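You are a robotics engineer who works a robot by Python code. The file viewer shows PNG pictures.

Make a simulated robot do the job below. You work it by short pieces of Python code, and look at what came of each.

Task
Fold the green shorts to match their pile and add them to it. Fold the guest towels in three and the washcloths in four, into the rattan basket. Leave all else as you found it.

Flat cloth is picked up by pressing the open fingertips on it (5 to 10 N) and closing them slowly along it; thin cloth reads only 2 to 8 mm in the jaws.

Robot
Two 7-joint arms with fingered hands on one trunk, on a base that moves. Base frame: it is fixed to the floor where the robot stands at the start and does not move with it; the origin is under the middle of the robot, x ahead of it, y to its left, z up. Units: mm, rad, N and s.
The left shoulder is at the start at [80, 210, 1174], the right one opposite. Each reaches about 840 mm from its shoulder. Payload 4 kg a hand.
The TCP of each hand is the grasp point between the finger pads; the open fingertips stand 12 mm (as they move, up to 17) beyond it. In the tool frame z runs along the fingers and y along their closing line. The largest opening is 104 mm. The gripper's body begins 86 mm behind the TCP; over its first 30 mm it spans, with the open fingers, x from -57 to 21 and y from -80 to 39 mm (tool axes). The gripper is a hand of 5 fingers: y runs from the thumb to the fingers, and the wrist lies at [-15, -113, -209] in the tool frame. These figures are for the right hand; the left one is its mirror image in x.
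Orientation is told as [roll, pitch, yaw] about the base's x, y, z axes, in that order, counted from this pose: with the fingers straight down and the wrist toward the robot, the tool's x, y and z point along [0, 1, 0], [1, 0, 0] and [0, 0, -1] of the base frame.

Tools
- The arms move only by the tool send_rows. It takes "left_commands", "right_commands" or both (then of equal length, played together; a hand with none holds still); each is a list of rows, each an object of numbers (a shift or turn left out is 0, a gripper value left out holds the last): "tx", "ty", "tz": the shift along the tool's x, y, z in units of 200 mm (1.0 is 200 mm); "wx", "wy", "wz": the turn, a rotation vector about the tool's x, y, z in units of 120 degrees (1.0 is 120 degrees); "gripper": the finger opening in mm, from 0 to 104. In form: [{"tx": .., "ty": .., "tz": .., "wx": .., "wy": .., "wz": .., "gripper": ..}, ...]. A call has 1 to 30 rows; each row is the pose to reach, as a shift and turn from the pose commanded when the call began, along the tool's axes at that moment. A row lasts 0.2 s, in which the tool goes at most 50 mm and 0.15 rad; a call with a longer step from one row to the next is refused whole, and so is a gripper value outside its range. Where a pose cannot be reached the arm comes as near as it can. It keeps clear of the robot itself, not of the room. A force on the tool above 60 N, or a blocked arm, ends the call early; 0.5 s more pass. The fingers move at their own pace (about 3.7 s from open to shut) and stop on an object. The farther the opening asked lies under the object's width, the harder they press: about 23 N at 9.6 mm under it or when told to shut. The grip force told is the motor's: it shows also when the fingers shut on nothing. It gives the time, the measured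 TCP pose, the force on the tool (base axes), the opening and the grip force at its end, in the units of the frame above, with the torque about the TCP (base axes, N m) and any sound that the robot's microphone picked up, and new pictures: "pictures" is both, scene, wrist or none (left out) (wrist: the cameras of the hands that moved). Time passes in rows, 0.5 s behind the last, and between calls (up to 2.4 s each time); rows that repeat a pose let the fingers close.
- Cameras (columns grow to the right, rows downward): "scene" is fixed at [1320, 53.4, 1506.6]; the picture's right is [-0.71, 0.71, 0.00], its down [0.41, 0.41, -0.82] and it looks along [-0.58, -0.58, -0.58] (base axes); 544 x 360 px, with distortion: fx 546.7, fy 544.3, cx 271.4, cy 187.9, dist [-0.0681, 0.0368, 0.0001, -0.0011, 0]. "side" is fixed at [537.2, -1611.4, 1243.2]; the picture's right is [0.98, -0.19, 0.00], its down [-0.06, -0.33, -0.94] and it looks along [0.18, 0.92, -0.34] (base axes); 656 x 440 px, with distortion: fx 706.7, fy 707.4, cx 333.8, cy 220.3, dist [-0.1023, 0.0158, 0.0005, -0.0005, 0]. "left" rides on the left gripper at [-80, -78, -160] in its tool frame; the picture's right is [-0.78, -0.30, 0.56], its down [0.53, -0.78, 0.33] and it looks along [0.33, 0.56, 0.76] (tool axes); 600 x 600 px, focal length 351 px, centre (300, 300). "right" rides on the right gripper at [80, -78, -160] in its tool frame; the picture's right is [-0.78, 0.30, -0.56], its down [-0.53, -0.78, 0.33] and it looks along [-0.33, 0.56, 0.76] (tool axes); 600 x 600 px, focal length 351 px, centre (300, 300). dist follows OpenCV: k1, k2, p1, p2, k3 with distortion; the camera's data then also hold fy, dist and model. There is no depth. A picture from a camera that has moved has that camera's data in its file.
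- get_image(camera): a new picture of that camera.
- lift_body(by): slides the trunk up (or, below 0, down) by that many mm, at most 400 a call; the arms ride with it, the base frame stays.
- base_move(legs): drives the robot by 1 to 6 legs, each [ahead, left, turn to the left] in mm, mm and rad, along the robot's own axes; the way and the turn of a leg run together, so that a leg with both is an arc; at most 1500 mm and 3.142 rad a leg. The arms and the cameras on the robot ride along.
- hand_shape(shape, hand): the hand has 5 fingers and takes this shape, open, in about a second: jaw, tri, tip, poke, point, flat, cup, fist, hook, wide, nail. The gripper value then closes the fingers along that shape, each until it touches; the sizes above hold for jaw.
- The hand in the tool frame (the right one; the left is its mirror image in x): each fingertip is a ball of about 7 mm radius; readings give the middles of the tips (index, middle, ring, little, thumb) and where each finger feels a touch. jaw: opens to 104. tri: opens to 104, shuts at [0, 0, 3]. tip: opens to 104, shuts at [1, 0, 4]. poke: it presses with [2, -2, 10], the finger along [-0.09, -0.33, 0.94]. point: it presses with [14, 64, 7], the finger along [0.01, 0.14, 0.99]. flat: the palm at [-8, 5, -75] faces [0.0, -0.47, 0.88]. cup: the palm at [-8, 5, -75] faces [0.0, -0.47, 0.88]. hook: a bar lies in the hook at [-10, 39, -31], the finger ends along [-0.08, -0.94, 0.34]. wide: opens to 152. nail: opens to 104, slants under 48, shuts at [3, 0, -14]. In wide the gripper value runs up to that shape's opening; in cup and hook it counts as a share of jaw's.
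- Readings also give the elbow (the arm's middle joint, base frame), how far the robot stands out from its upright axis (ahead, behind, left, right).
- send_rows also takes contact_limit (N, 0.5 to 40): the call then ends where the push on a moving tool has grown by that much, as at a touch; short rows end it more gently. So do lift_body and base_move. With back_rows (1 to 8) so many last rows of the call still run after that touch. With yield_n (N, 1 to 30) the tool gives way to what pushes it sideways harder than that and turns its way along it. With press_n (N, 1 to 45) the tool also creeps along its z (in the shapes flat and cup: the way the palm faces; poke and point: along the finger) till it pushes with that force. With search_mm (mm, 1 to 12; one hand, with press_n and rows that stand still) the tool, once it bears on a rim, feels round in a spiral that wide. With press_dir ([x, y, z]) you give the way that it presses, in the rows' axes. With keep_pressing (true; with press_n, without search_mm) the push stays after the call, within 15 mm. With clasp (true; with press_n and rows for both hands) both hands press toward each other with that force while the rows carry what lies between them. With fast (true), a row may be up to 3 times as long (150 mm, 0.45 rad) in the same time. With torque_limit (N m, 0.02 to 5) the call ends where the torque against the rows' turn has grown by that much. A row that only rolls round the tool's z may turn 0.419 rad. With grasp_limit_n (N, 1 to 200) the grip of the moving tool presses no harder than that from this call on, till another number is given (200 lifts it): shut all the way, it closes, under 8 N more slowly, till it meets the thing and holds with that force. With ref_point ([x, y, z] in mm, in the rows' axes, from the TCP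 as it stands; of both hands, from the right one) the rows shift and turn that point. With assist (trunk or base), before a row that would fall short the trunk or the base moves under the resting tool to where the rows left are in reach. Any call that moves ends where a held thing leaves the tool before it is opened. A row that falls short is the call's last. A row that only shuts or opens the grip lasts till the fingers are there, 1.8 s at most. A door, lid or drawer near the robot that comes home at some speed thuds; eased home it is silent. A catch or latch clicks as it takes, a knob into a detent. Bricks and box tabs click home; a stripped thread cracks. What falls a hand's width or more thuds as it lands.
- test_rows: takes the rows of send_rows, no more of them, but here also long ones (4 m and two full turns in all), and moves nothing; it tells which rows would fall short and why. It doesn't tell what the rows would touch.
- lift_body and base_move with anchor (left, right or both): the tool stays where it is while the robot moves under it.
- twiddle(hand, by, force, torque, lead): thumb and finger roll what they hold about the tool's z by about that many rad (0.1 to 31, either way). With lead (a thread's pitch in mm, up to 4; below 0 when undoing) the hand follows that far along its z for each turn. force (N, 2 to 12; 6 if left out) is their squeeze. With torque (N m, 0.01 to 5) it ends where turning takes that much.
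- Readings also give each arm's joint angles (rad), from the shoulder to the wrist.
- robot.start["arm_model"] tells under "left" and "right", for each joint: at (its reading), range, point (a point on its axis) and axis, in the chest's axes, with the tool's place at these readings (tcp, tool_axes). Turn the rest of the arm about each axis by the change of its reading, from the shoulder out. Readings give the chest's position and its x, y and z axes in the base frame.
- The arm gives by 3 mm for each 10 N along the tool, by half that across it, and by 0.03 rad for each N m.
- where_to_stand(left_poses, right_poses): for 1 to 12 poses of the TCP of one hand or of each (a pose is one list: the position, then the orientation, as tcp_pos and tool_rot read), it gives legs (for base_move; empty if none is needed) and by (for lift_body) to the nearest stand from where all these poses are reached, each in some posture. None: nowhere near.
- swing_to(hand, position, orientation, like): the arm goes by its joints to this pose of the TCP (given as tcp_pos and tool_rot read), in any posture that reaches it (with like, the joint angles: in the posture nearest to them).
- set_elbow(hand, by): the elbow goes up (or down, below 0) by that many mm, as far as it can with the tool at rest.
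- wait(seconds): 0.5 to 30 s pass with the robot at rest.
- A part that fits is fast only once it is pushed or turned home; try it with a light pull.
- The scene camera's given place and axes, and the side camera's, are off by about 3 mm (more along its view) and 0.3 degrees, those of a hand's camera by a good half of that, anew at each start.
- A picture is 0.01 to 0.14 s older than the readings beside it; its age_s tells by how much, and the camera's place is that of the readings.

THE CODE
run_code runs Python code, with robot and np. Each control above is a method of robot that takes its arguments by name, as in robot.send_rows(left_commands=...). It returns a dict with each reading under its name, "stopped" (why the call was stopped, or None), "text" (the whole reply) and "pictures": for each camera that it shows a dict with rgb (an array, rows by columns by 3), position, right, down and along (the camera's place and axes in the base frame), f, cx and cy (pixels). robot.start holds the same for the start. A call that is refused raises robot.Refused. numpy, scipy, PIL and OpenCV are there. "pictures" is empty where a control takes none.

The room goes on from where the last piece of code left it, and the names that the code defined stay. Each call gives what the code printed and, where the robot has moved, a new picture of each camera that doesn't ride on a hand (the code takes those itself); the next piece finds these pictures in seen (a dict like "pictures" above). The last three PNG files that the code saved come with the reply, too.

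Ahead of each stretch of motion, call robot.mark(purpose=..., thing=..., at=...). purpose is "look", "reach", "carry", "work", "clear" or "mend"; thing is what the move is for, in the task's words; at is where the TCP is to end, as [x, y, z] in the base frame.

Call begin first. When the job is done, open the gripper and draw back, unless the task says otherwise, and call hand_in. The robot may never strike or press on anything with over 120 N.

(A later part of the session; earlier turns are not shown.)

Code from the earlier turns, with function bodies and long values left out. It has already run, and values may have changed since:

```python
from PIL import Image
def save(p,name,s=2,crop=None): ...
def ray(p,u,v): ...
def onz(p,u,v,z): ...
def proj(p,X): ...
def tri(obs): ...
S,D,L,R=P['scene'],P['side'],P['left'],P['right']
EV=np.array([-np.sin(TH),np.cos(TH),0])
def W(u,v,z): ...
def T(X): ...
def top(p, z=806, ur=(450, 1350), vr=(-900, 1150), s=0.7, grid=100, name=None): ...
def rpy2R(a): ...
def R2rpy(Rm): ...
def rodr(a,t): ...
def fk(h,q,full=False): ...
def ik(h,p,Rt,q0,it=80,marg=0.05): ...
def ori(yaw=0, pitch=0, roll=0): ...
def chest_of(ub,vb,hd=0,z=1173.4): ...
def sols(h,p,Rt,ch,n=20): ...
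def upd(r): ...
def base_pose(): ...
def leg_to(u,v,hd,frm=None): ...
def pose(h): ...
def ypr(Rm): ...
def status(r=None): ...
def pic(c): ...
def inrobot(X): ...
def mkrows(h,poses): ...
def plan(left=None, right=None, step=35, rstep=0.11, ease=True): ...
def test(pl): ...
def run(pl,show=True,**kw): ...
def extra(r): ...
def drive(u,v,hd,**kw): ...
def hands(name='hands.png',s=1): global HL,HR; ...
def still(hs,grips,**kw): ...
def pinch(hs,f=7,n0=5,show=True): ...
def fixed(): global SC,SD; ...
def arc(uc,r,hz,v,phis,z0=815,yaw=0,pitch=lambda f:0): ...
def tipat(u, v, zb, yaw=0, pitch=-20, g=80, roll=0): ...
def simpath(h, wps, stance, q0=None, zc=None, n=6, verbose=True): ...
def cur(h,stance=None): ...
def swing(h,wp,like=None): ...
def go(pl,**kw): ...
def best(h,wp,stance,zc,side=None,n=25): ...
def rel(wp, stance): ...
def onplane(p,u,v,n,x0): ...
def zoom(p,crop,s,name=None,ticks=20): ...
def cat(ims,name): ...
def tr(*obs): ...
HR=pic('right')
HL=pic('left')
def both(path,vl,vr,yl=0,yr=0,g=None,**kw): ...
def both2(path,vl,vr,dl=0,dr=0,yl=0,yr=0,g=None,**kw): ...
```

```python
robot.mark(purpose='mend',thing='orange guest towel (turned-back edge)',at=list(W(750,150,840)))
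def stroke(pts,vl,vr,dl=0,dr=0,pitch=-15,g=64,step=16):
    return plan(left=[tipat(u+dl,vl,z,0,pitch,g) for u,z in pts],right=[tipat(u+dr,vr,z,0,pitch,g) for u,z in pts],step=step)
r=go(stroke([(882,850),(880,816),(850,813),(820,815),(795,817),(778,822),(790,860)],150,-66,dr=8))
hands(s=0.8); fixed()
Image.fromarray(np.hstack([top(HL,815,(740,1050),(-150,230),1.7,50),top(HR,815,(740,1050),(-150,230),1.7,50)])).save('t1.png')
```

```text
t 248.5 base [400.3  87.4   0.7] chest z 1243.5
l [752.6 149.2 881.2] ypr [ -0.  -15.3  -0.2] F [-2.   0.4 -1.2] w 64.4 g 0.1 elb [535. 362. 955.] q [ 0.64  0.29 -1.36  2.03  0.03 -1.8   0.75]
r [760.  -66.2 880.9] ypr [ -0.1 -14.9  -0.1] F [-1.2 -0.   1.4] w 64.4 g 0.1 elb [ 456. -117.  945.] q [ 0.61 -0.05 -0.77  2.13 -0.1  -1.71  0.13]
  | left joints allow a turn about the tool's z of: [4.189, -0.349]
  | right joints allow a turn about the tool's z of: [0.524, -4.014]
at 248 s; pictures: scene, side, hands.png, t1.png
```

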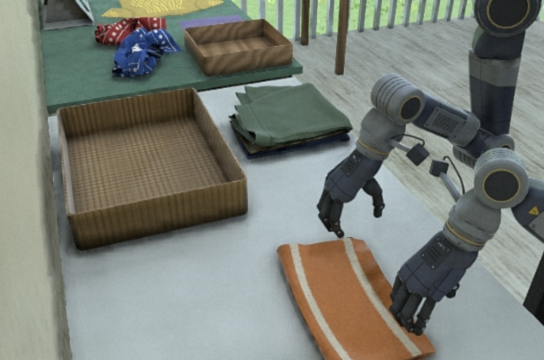

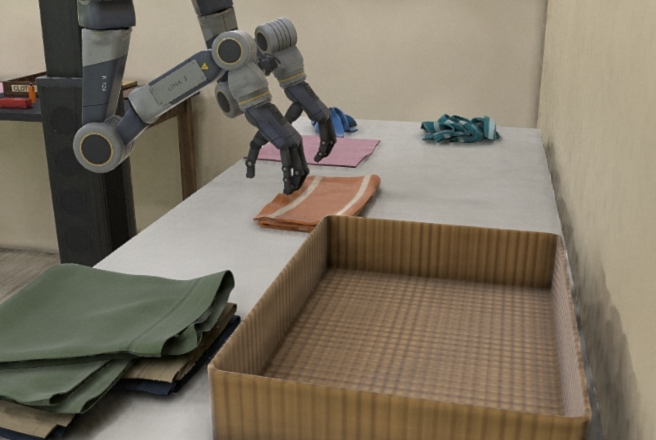

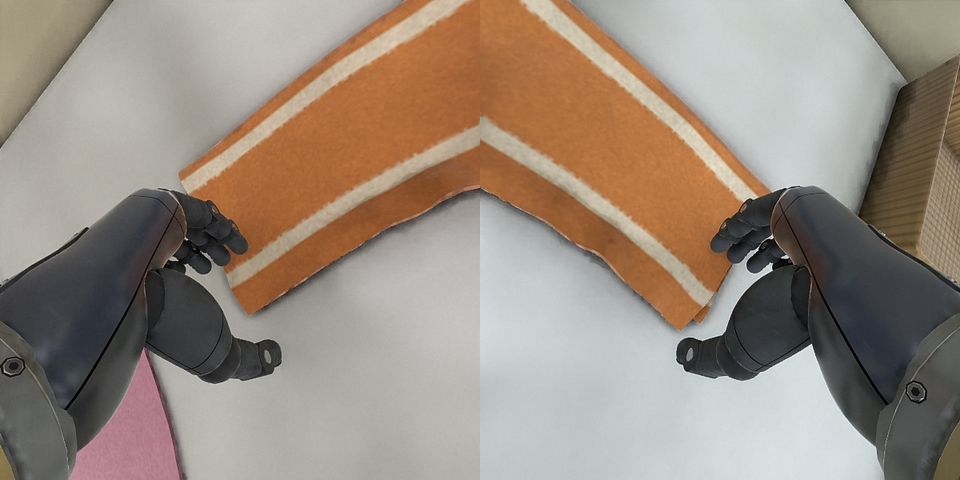

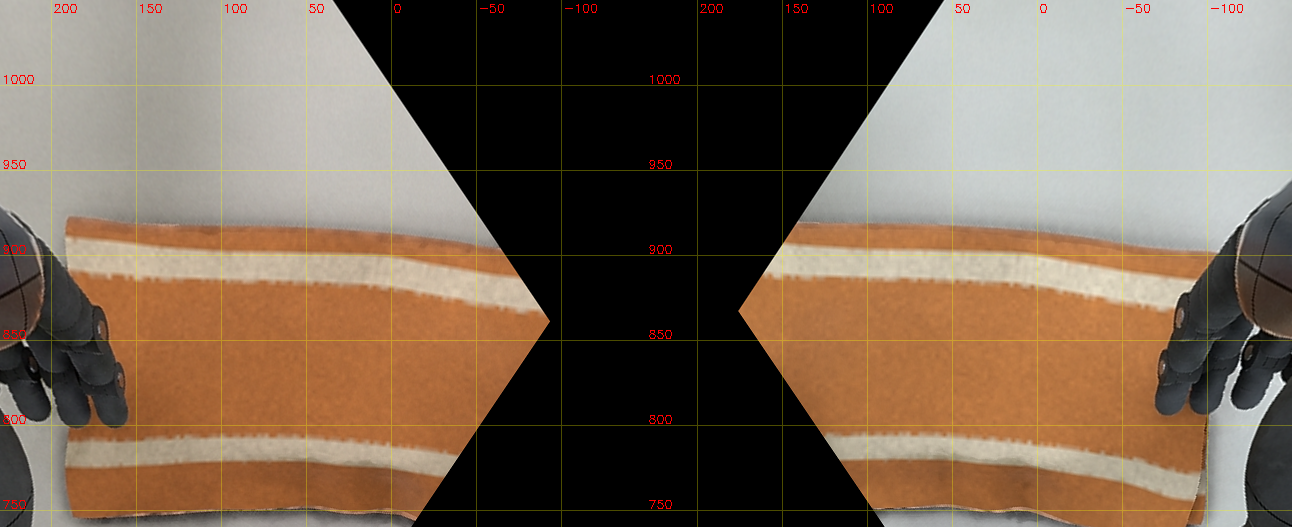

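```python
Image.fromarray(np.hstack([top(HL,818,(700,950),(-130,220),1.9,25),top(HR,818,(700,950),(-130,220),1.9,25)])).save('t1.png')
zoom(SD,(240,165,390,240),8,'a.png')
print('top corners',tr((HL,311,394),(SD,310,176)),tr((HR,250,411),(SD,254,219)), tr((HR,277,405),(SD,259,226)))
print('basket floor corners',tr((S,485/2.5,290/2.5),(D,555/2.2,870/2.2)))
print([T(onz(S,*p,808)).round() for p in[(485/2.5,290/2.5),(165/2.5,345/2.5)]],[T(onz(D,*p,808)).round() for p in[(722/2.2,588/2.2),(1212/2.2,634/2.2)]])
```

```text
top corners ([752.0, 190.0, 815.0], [7.4, 7.4]) ([729.0, -84.0, 810.0], [0.2, 0.2]) ([744.0, -103.0, 804.0], [1.5, 1.5])
basket floor corners ([931.0, -659.0, 836.0], [5.1, 5.1])
[array([ 915., -716.,  808.]), array([1252., -714.,  808.])] [array([ 915., -263.,  808.]), array([1250., -261.,  808.])]
at 248 s; pictures: t1.png, a.png
```

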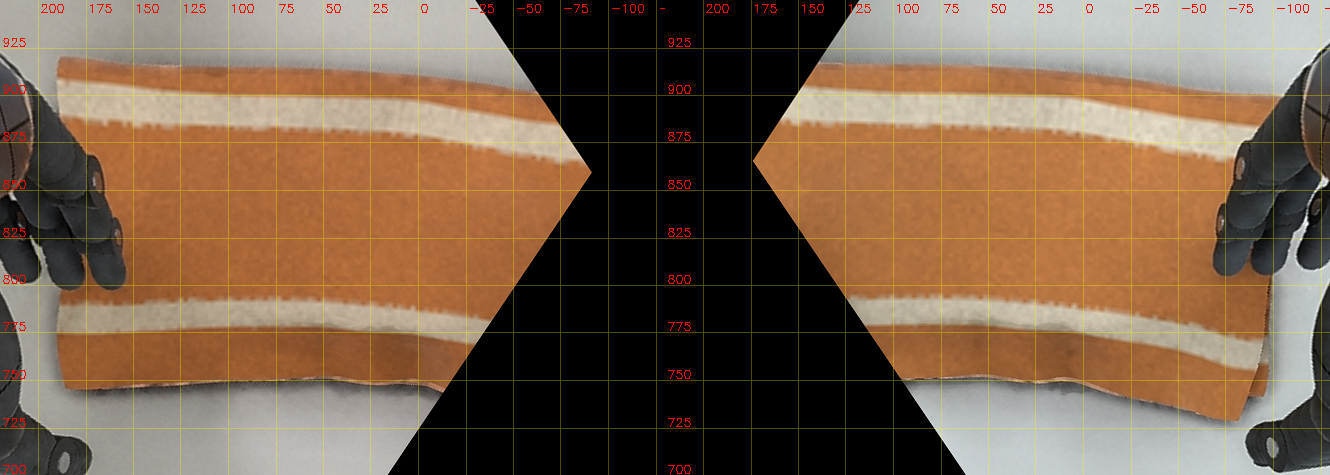

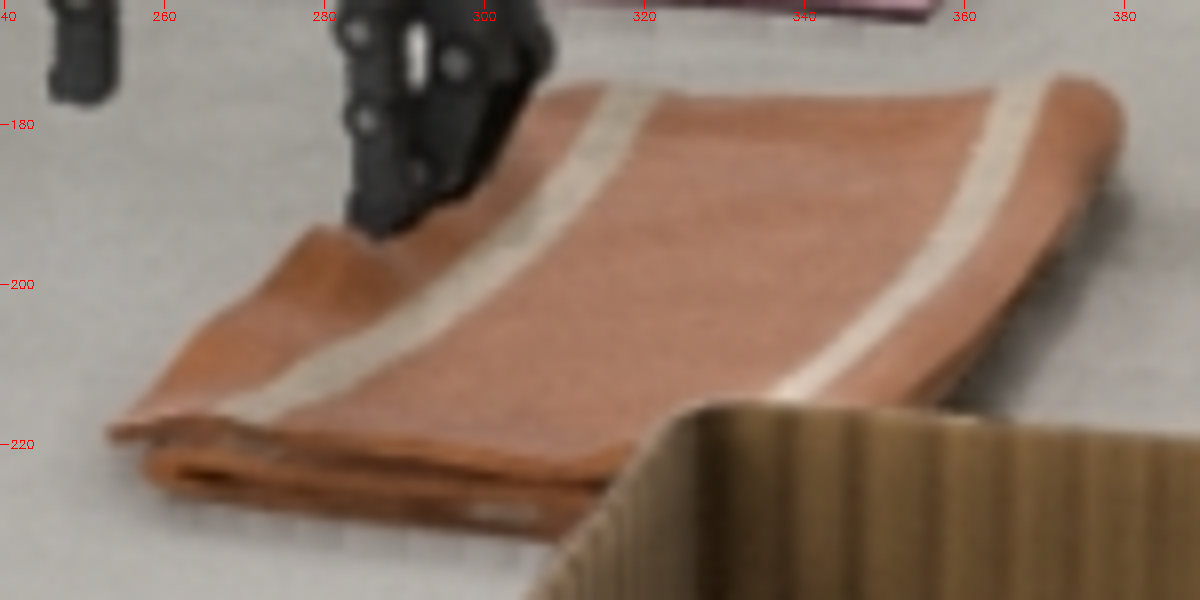

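```python
robot.mark(purpose='reach',thing='orange guest towel (folded)',at=list(W(768,161,815)))
r=go(plan(left=[(765,160,860,0,2,0,46),(768,161,822,0,6,0,46)],right=[(757,-64,860,-3,2,0,46),(757,-64,822,-3,6,0,46)],step=22),show=False)
pinch(['left','right'],f=8,n0=4)
hands('h0.png',s=0.6)
robot.mark(purpose='carry',thing='orange guest towel (into the rattan basket)',at=list(W(1088,-375,835)))
r=go(plan(left=[(790,161,900,0,8,0),(870,161,1000,0,10,0)],right=[(783,-64,900,-2,8,0),(870,-64,1000,0,10,0)],step=25))
hands(s=0.6)
```

```text
pressed [([769.3, 161.6, 815.3], 6.3), ([758.2, -63.9, 817.1], 4.8)] None
t 255.3 base [400.2  87.4   0.7] chest z 1243.3
l [770.6 161.6 816. ] ypr [ 0.1  6.7 -0.1] F [1.3 0.9 9. ] w 13.3 g 23.3 elb [513. 451. 987.] q [ 1.27  0.5  -2.35  1.96 -0.36 -1.29  1.24]
r [760.6 -64.  817. ] ypr [-2.6  6.7  0.2] F [ 0.9 -1.4  9. ] w 15.2 g 23.1 elb [ 323.  -57. 1001.] q [ 0.44 -0.57 -0.44  2.07 -0.23 -0.78  0.  ]
  | left_mean force: [1.78, 0.16, 8.51]
  | right_mean force: [0.56, -0.84, 8.35]
  | left joints allow a turn about the tool's z of: [1.571, -2.443]
  | right joints allow a turn about the tool's z of: [0.0, -2.094]
t 258.1 base [400.3  87.4   0.7] chest z 1243.6
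l [871.2 160.2 994.3] ypr [-0.1  9.2  0.1] F [-0.5  2.4 -1.2] w 11.7 g 23.1 elb [619. 379. 988.] q [ 0.41  0.58 -1.1   2.05 -0.01 -1.7   0.76]
r [870.8 -64.3 994.1] ypr [-0.1  9.2 -0.2] F [-1.1 -1.5 -1. ] w 8.2 g 22.9 elb [ 551. -166.  953.] q [ 0.45  0.31 -0.7   2.16 -0.04 -1.62  0.3 ]
  | left joints allow a turn about the tool's z of: [4.189, -0.524]
  | right joints allow a turn about the tool's z of: [0.873, -4.014]
at 258 s; pictures: scene, side, h0.png, hands.png
```

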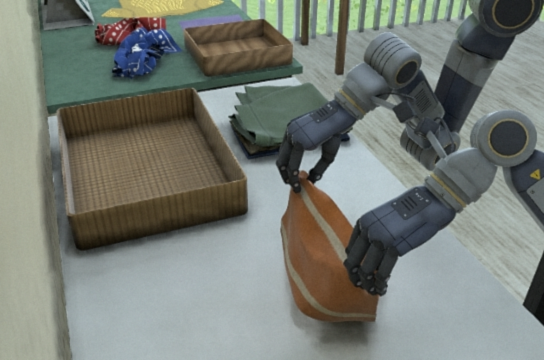

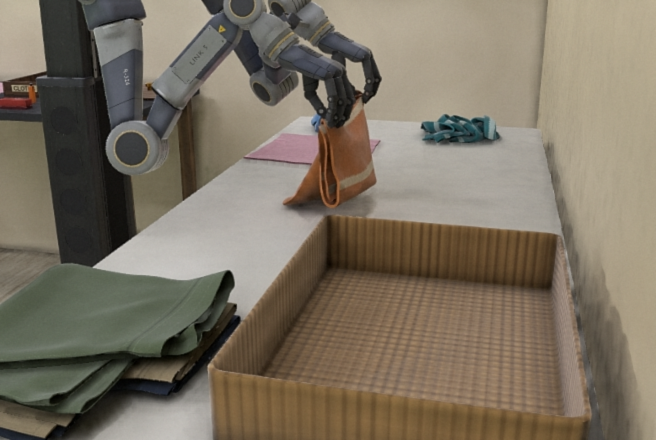

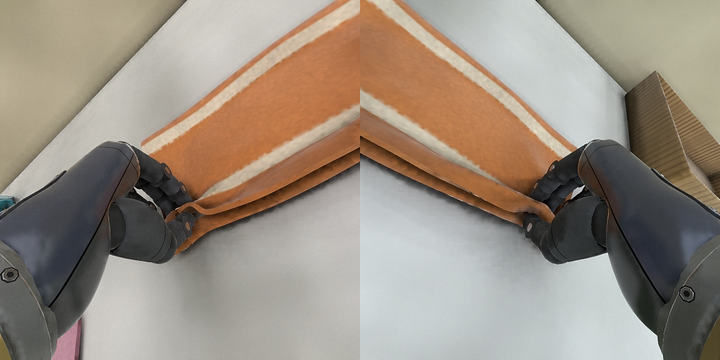

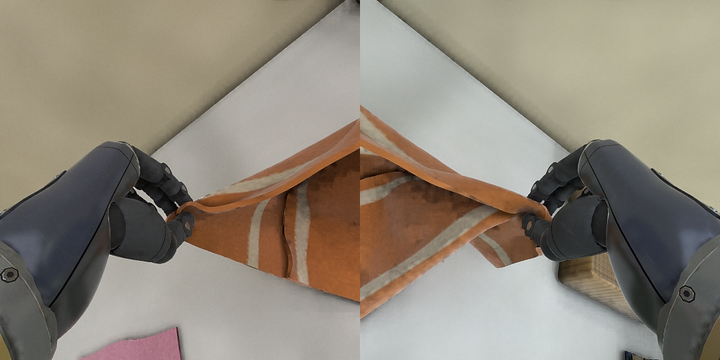

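```python
fixed(); cat([zoom(SD,(270,80,400,220),5.5),zoom(SC,(260,160,400,340),4.5)],'a.png')
cat([zoom(HL,(260,160,600,520),2),zoom(HR,(0,140,340,540),2)],'b.png')
```

```text
at 259 s; pictures: a.png, b.png
```

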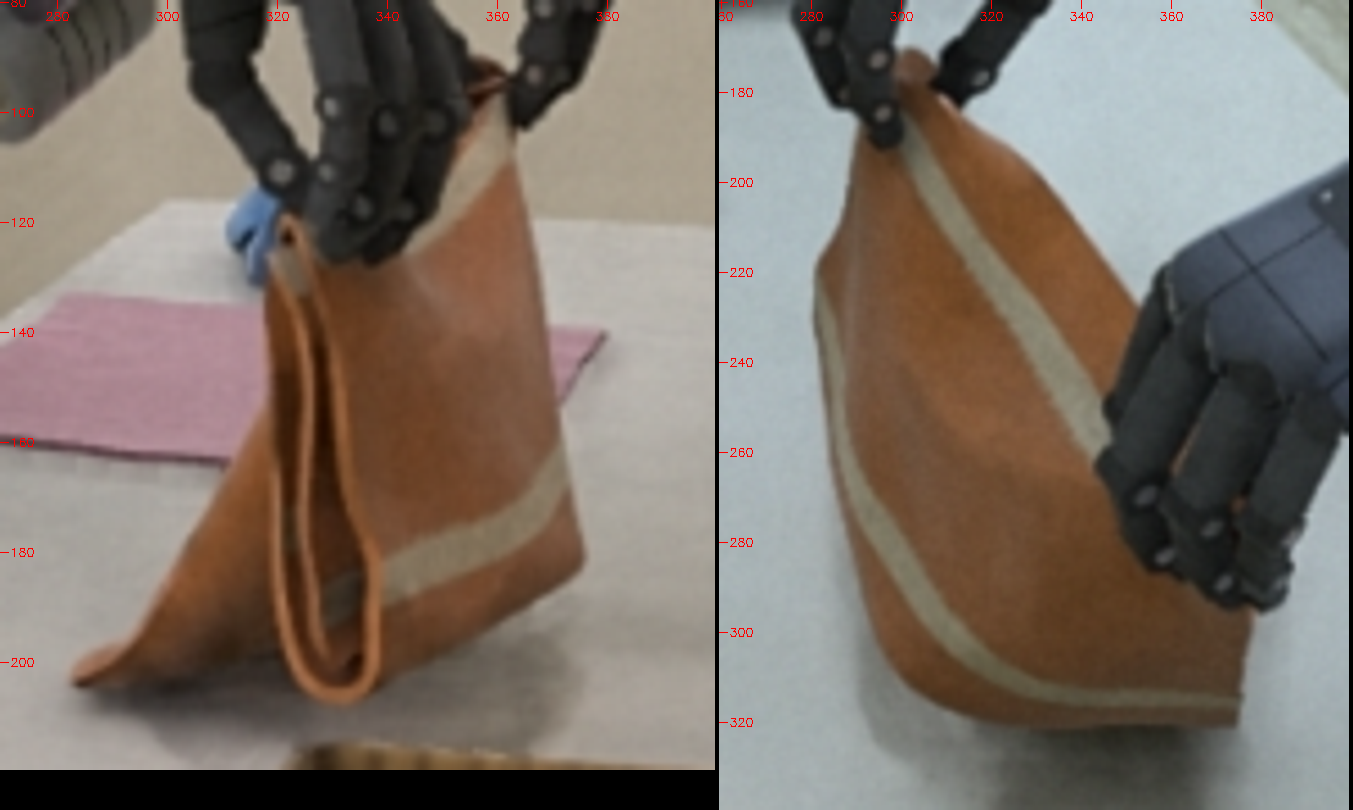

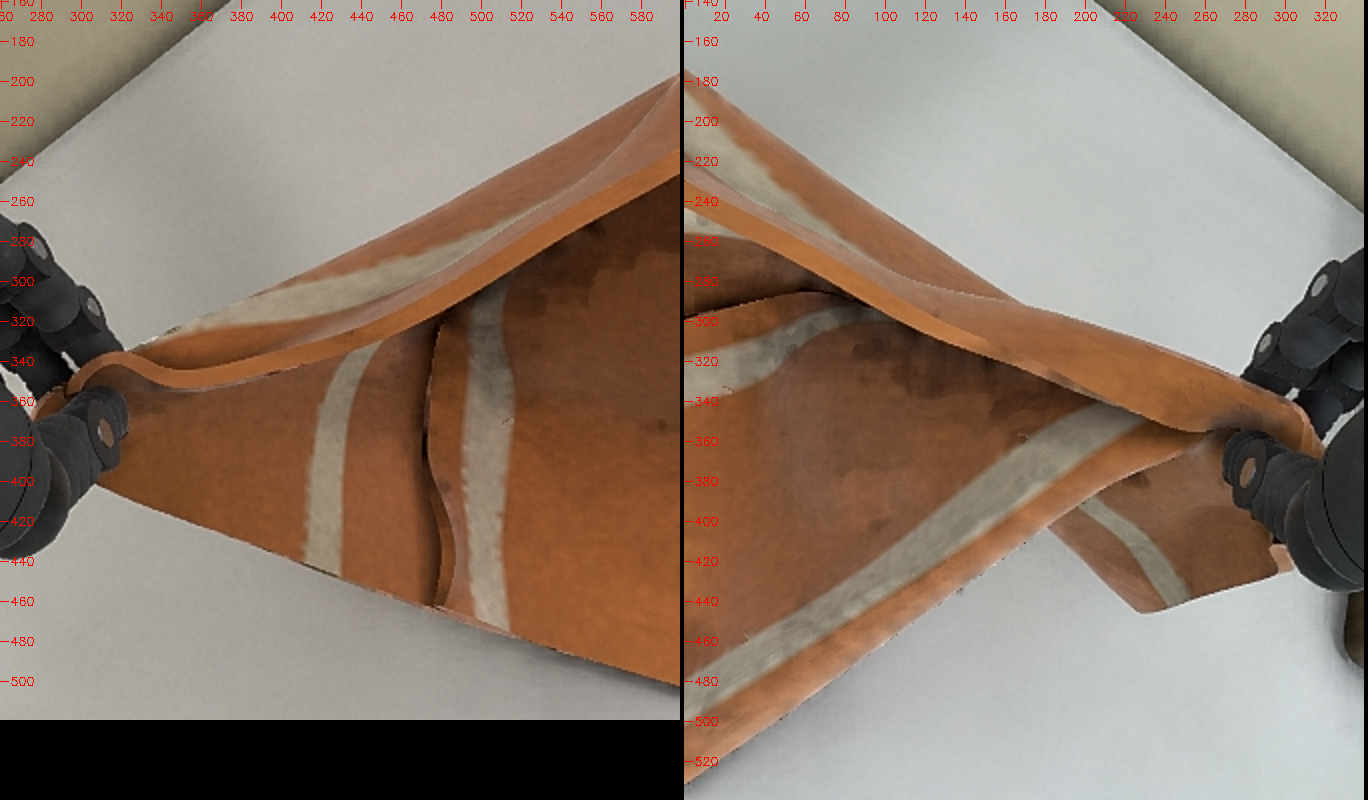

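```python
robot.mark(purpose='mend',thing='orange guest towel (lower layers slipped from the left hand)',at=list(W(775,110,825)))
PP=[(915,-25,958,10),(880,-40,945,10),(825,-50,908,10),(790,-55,865,10),(775,-55,826,8)]
r=go(plan(left=[(u+8,161+dv,z,0,p,0) for u,dv,z,p in PP],right=[(u,-64+dv,z,0,p,0) for u,dv,z,p in PP],step=18))
hands(s=0.8); fixed()
Image.fromarray(np.hstack([top(HL,818,(700,980),(-180,190),1.8,25),top(HR,818,(700,980),(-180,190),1.8,25)])).save('t1.png')
```

```text
t 263.6 base [400.3  87.4   0.7] chest z 1243.6
l [783.  105.9 825.6] ypr [0.2 7.9 0.1] F [-0.9  0.9 -0.6] w 11.7 g 23.1 elb [523. 391. 961.] q [ 0.98  0.31 -2.08  1.86 -0.44 -1.37  1.18]
r [ 774.6 -118.5  825.4] ypr [-0.1  8.1  0.1] F [0.2 0.1 1.1] w 7.8 g 22.8 elb [343. -55. 989.] q [ 0.48 -0.5  -0.24  2.08  0.13 -0.84 -0.35]
  | left joints allow a turn about the tool's z of: [1.571, -2.443]
  | right joints allow a turn about the tool's z of: [0.0, -1.745]
at 264 s; pictures: scene, side, hands.png, t1.png
```

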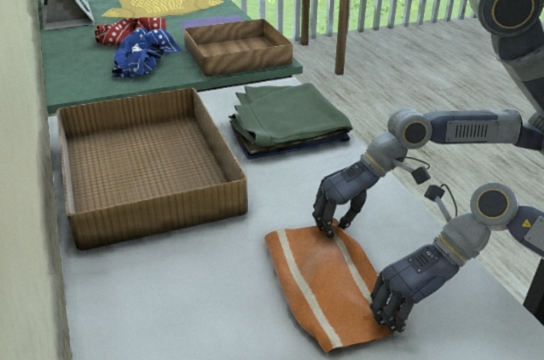

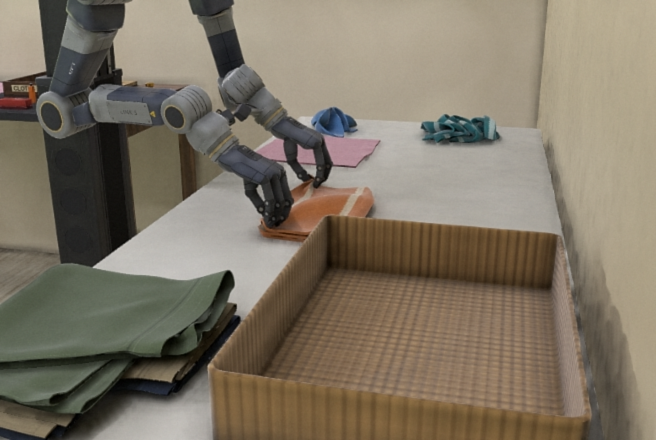

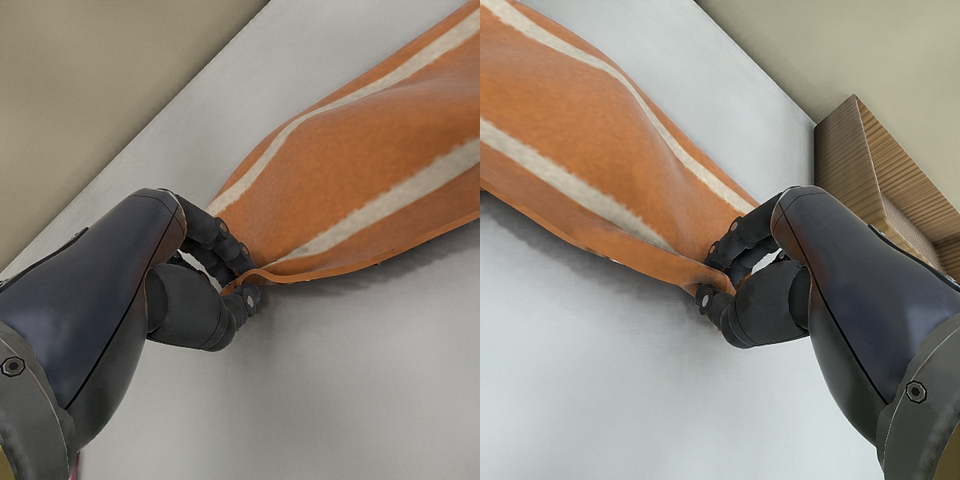

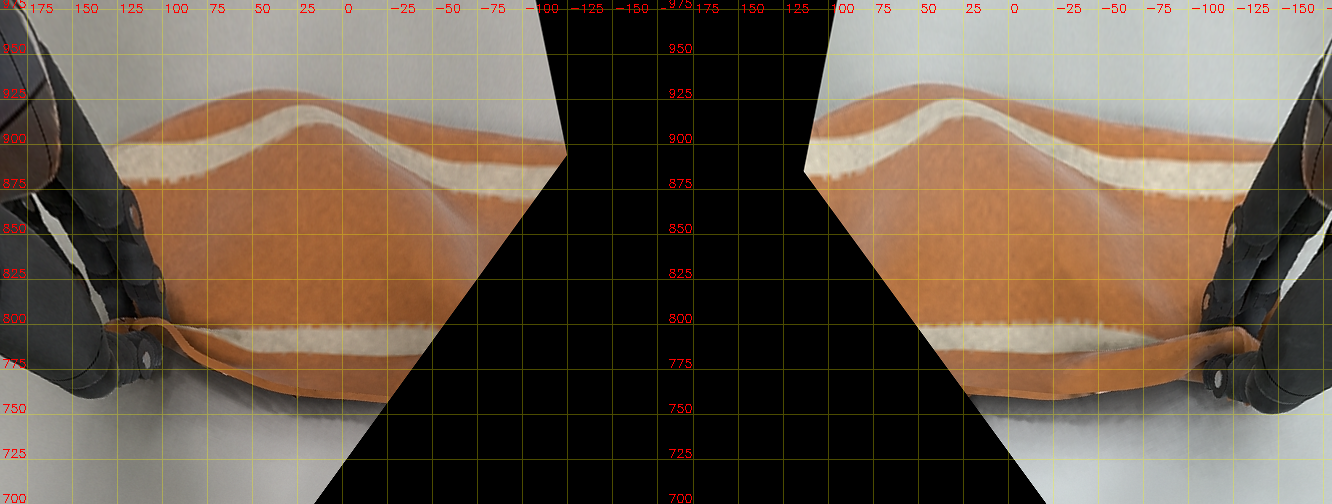

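```python
cat([zoom(SD,(245,165,390,250),5),zoom(SC,(250,205,410,360),4)],'a.png')
```

```text
at 264 s; pictures: a.png
```

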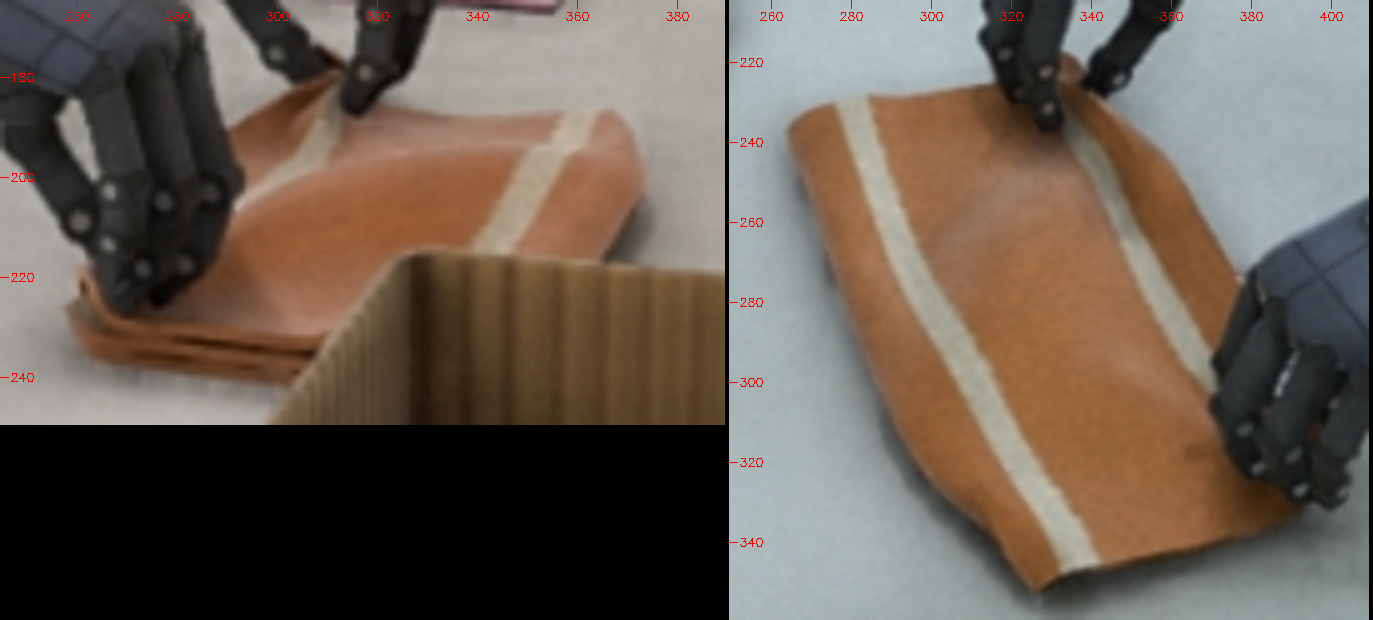

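```python
robot.mark(purpose='mend',thing='orange guest towel (retake its corner to spread it again)',at=list(W(765,-130,830)))
still(['right'],[14,22,30])
r=go(plan(right=[(770,-120,845,0,10,0,36),(755,-125,880,0,14,0,36)],left=[(783,106,835,0,8,0),(785,106,850,0,8,0)],step=18))
hands(s=0.8); fixed()
cat([zoom(HR,(120,250,340,470),3),zoom(SD,(235,190,330,250),7)],'a.png')
```

```text
t 266.6 base [400.2  87.4   0.7] chest z 1243.6
l [785.3 106.2 849.9] ypr [ 0.2  8.3 -0.1] F [-1.2  1.6 -1.2] w 11.7 g 23.2 elb [519. 383. 958.] q [ 0.95  0.28 -2.01  1.92 -0.44 -1.42  1.1 ]
r [ 755.5 -125.2  880.4] ypr [-0.1 13.9 -0.1] F [-0.4 -1.5  0.1] w 35.9 g 0.1 elb [ 308.  -58. 1011.] q [ 0.37 -0.62 -0.11  2.27  0.23 -0.81 -0.38]
  | left joints allow a turn about the tool's z of: [1.396, -2.443]
  | right joints allow a turn about the tool's z of: [0.0, -1.571]
at 267 s; pictures: scene, side, hands.png, a.png
```

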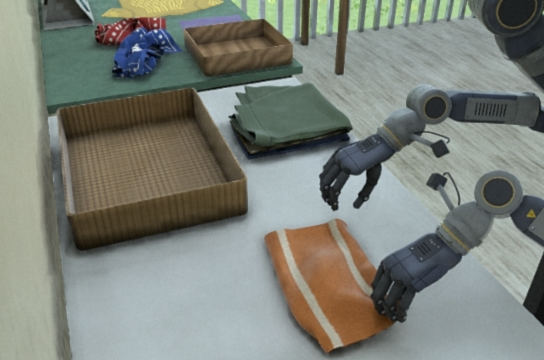

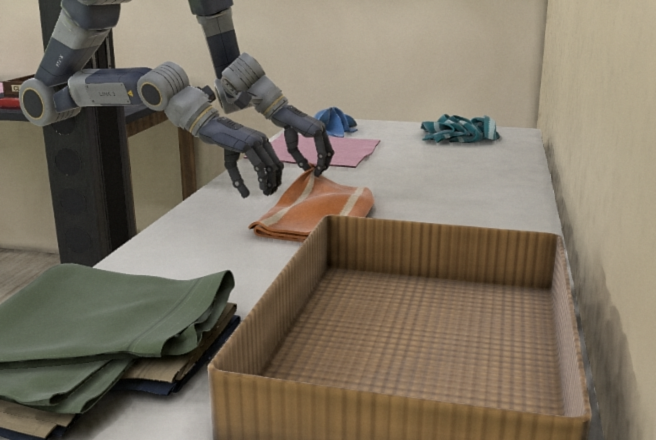

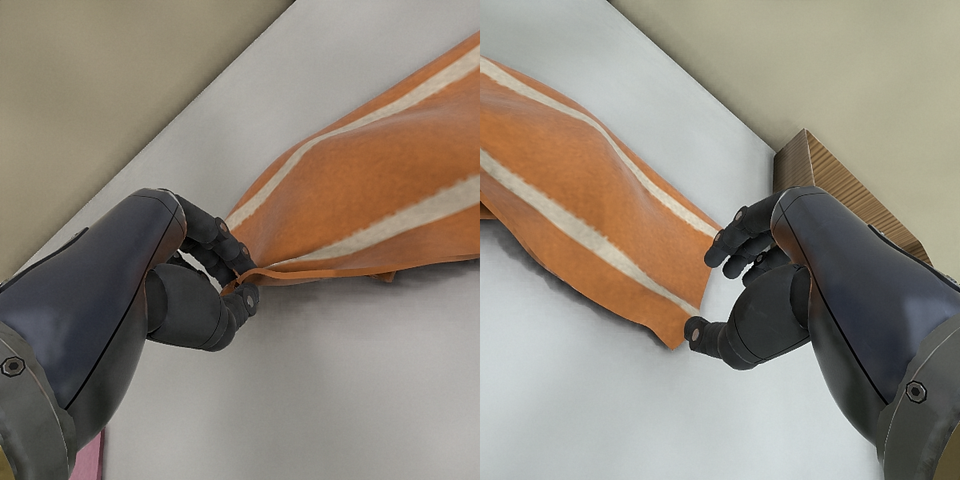

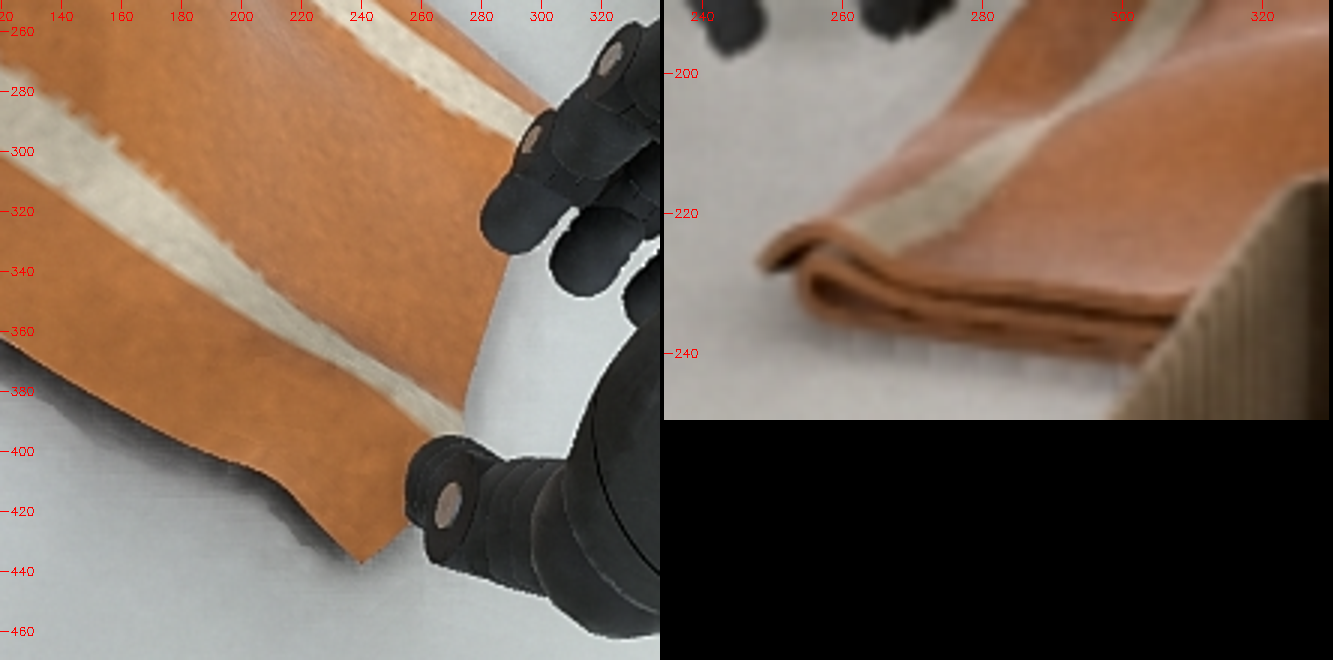

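```python
print('tip',tr((HR,240,437),(SD,248.5,228)),'hump',tr((HR,273,393),(SD,263,224)),'loop',T(onplane(SD,254,231,EV,W(750,-150,815))).round())
Image.fromarray(top(HR,818,(700,850),(-190,-40),4,25)).save('t1.png')
drive(280,50,0,anchor='both')
```

```text
tip ([738.0, -137.0, 812.0], [0.2, 0.2]) hump ([770.0, -146.0, 826.0], [0.7, 0.7]) loop [ 753. -150.  813.]
t 270.1 base [ 2.85e+02  5.20e+01 -1.00e-01] chest z 1243.3
l [785.8 106.8 849.3] ypr [-0.   8.4 -0.2] F [-0.5  0.9 -0.2] w 11.7 g 23.0 elb [449. 342. 966.] q [ 0.6   0.41 -1.36  1.69 -0.18 -1.22  0.88]
r [ 755.3 -124.3  879.9] ypr [ 0.2 14.1 -0.1] F [-0.4  0.4 -0.5] w 35.9 g 0.0 elb [ 313. -147.  948.] q [ 0.4  -0.12 -0.45  1.98 -0.08 -0.98  0.03]
at 270 s; pictures: scene, side, t1.png
```

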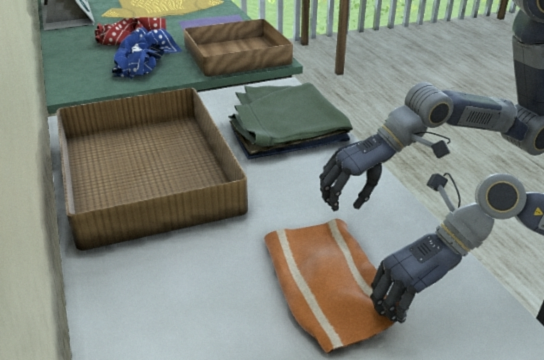

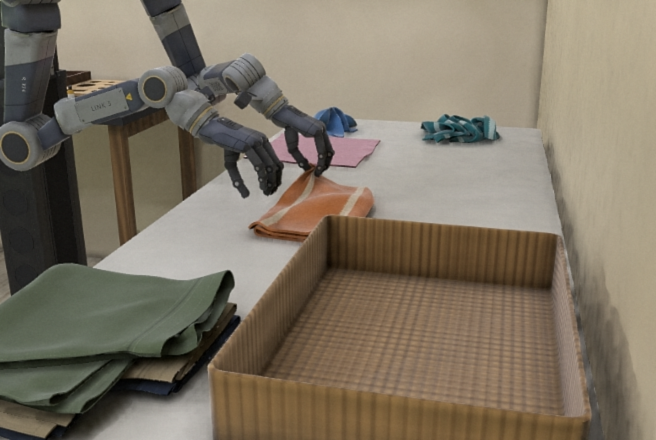

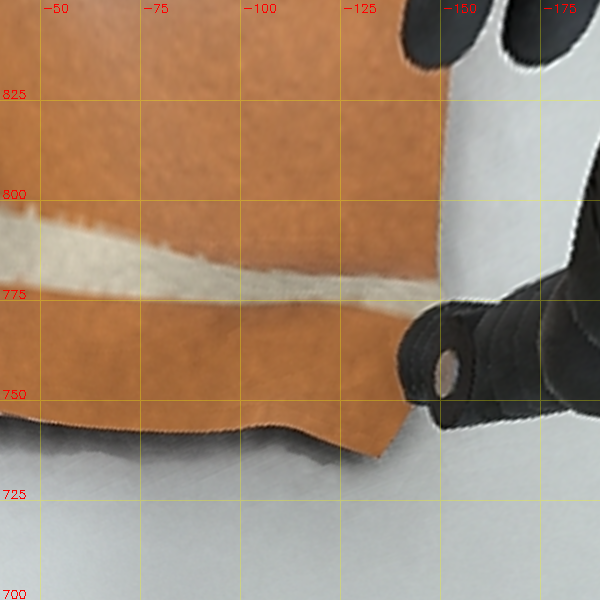

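```python
r=go(plan(right=[(730,-122,855,0,36,0,30),(734,-122,828,0,40,0,30),(750,-122,827,0,40,0,30)],step=12,rstep=0.09))
if r:
    h0=pic('right')
    pl={'right':[(W(u,-122,z),ori(0,40,0),g) for u,z,g in[(752,827,24),(753,828,18),(753,829,12),(753,830,6),(753,831,0),(753,831,0),(753,831,0),(753,831,0)]]}
    r=run(pl)
    HR=pic('right'); fixed(); cat([zoom(h0,(170,260,400,490),2.2),zoom(HR,(170,260,400,490),2.2),zoom(SD,(230,190,290,250),6)],'a.png')
```

```text
t 272.5 base [ 2.85e+02  5.20e+01 -1.00e-01] chest z 1243.3
l [785.8 106.9 849.2] ypr [-0.   8.4 -0.2] F [-0.6  0.6 -0.3] w 11.7 g 22.9 elb [449. 342. 966.] q [ 0.6   0.41 -1.36  1.69 -0.18 -1.22  0.88]
r [ 750.1 -121.9  826.5] ypr [ 0.3 39.7 -0.3] F [-0.1 -0.7 -0.8] w 31.6 g 0.0 elb [ 232. -138.  974.] q [ 0.2  -0.4  -0.2   1.7   0.1   0.03 -0.18]
  | right joints allow a turn about the tool's z of: [0.175, 0.0]
STOPPED: stopped in row 7 (right hand): the held thing left the tool; the commanded pose is now the measured one
t 274.6 base [ 2.85e+02  5.20e+01 -1.00e-01] chest z 1243.3
l [785.8 106.9 849.2] ypr [-0.   8.4 -0.2] F [-0.6  0.6 -0.4] w 11.7 g 23.5 elb [449. 342. 966.] q [ 0.6   0.41 -1.36  1.69 -0.18 -1.22  0.88]
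r [ 753.1 -122.1  831.1] ypr [ 0.1 40.3  0.2] F [-0.9 -1.9 -1.5] w 0.0 g 0.1 elb [ 234. -140.  973.] q [ 0.19 -0.39 -0.19  1.7   0.11  0.03 -0.18]
  | left_mean force: [-0.23, 0.86, -0.29]
  | right_mean force: [-1.56, -1.2, -1.45]
  | right joints allow a turn about the tool's z of: [0.175, 0.0]
  | stopped in row 7 (right hand): the held thing left the tool; the commanded pose is now the measured one
at 275 s; pictures: scene, side, a.png
```

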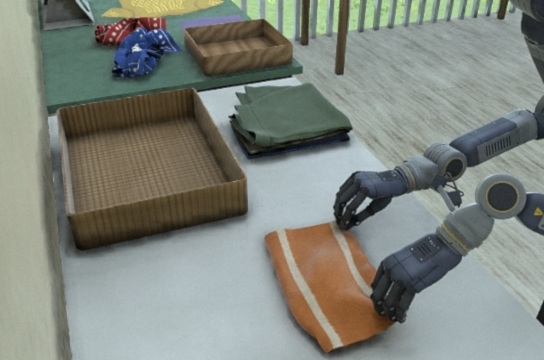

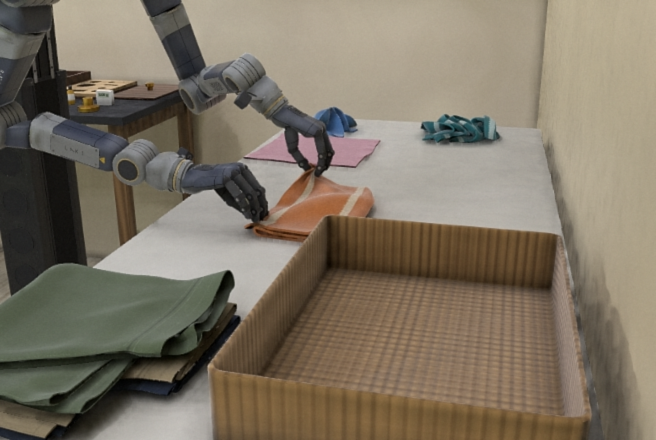

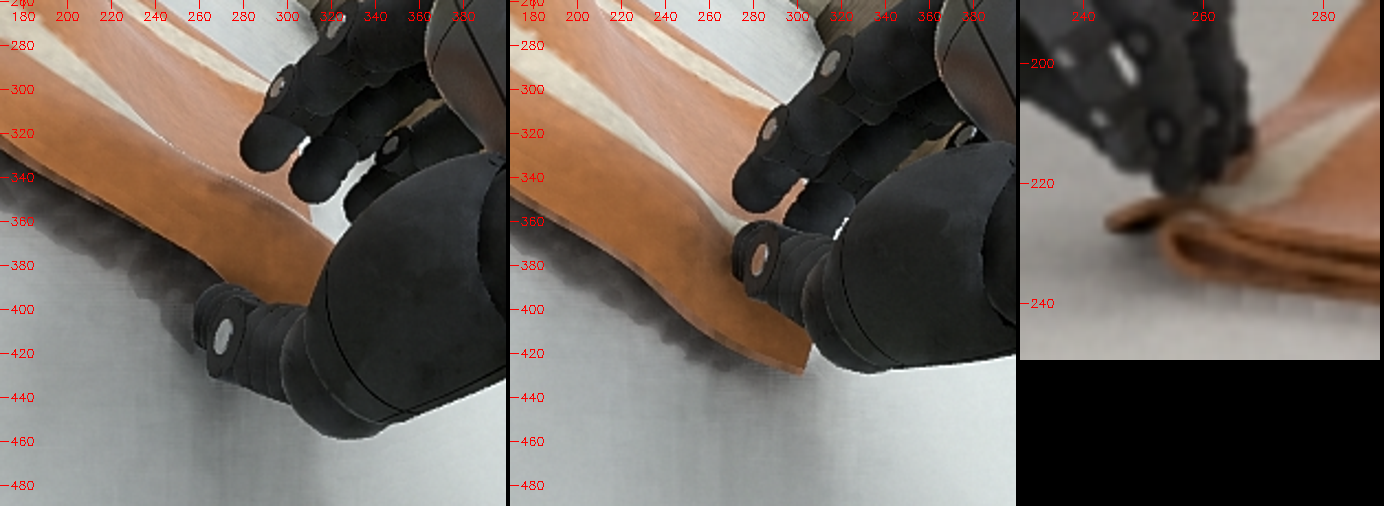

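```python
r=go(plan(right=[(748,-122,848,0,38,0,30),(705,-125,865,0,34,0,34)],left=[(775,104,900,0,10,0),(745,85,985,0,14,0)],step=20))
hands(s=0.8); fixed()
cat([zoom(HR,(100,200,340,440),2.7),zoom(SD,(215,150,330,250),6)],'a.png')
```

```text
t 277.1 base [ 2.85e+02  5.20e+01 -1.00e-01] chest z 1243.1
l [744.6  85.4 985.6] ypr [-0.  14.   0.1] F [-0.3  1.2 -1.3] w 11.7 g 22.5 elb [505. 333. 987.] q [ 0.36  0.57 -1.23  2.03 -0.17 -1.67  0.91]
r [ 704.7 -124.9  864.9] ypr [ 0.2 34.3  0. ] F [-0.5 -1.2 -0.4] w 33.5 g 0.1 elb [ 193. -129.  999.] q [ 0.2  -0.56 -0.18  1.97  0.09 -0.18 -0.2 ]
  | left joints allow a turn about the tool's z of: [4.363, -0.524]
  | right joints allow a turn about the tool's z of: [0.0, -1.222]
at 278 s; pictures: scene, side, hands.png, a.png
```

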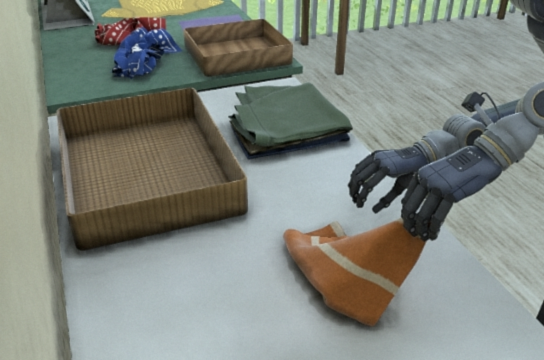

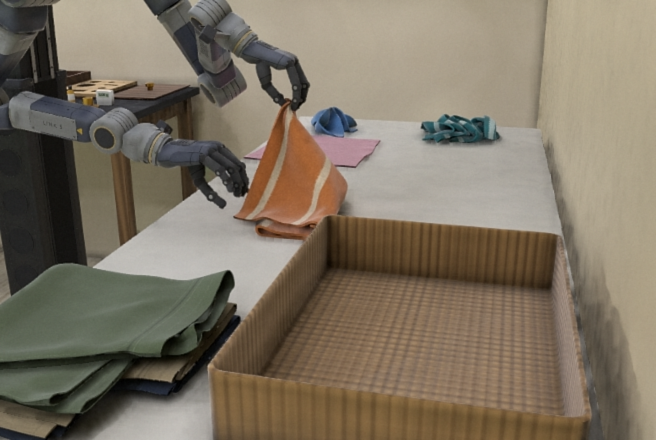

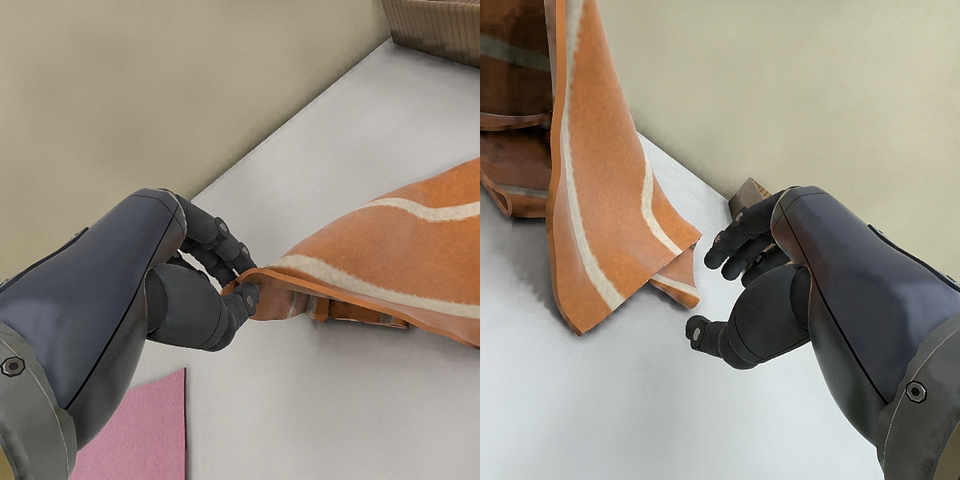

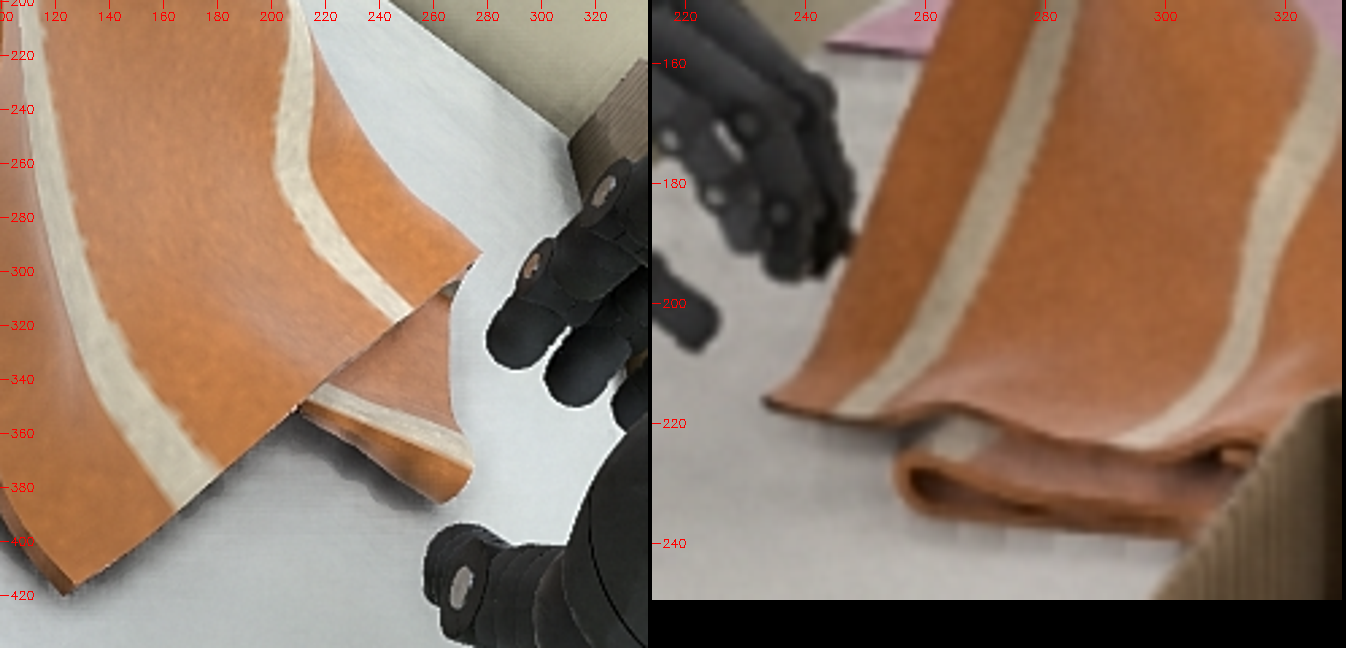

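```python
print('tip',tr((HR,127,416),(SD,233,216)),'stripe',tr((HR,173,381),(SD,249,218)))
print('edge',tr((HR,97,372),(SD,243,205)))
Image.fromarray(top(HR,807,(650,850),(-170,30),3.5,25)).save('t1.png')
```

```text
tip ([681.0, -66.0, 806.0], [0.4, 0.4]) stripe ([717.0, -80.0, 809.0], [1.3, 1.3])
edge ([690.0, -42.0, 818.0], [2.9, 2.9])
at 278 s; pictures: t1.png
```

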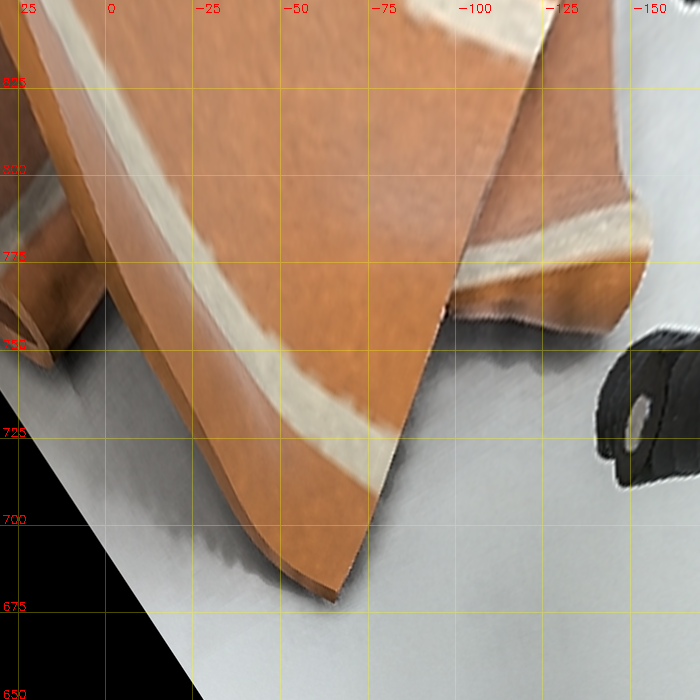

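```python
r=go(plan(right=[(700,-75,860,5,15,0,30),(702,-59,835,8,2,0,30),(702,-59,818,8,0,0,30)],left=[(745,85,982,0,14,0),(745,83,976,0,14,0),(745,82,972,0,14,0)],step=20),show=False)
pinch(['right'],f=6,n0=4)
hands(s=0.8)
```

```text
pressed [([702.7, -59.3, 814.6], 5.0)] None
STOPPED: stopped in row 6 (right hand): the held thing left the tool; the commanded pose is now the measured one
t 283.2 base [ 2.85e+02  5.19e+01 -1.00e-01] chest z 1243.2
l [745.5  81.6 971.3] ypr [-0.1 13.9  0.2] F [-1.2  1.8 -1.5] w 11.7 g 22.8 elb [496. 331. 982.] q [ 0.37  0.54 -1.26  2.   -0.2  -1.63  0.92]
r [702.6 -58.8 814.8] ypr [ 7.6 -0.1 -0.2] F [-0.4 -0.1  6.5] w 0.0 g 0.1 elb [ 305. -143.  949.] q [ 0.48 -0.15 -0.7   1.88 -0.15 -1.12  0.07]
  | left_mean force: [-0.46, 2.03, -1.13]
  | right_mean force: [-1.04, 0.11, 5.32]
  | right joints allow a turn about the tool's z of: [1.396, -3.665]
  | stopped in row 6 (right hand): the held thing left the tool; the commanded pose is now the measured one
at 283 s; pictures: scene, side, hands.png
```

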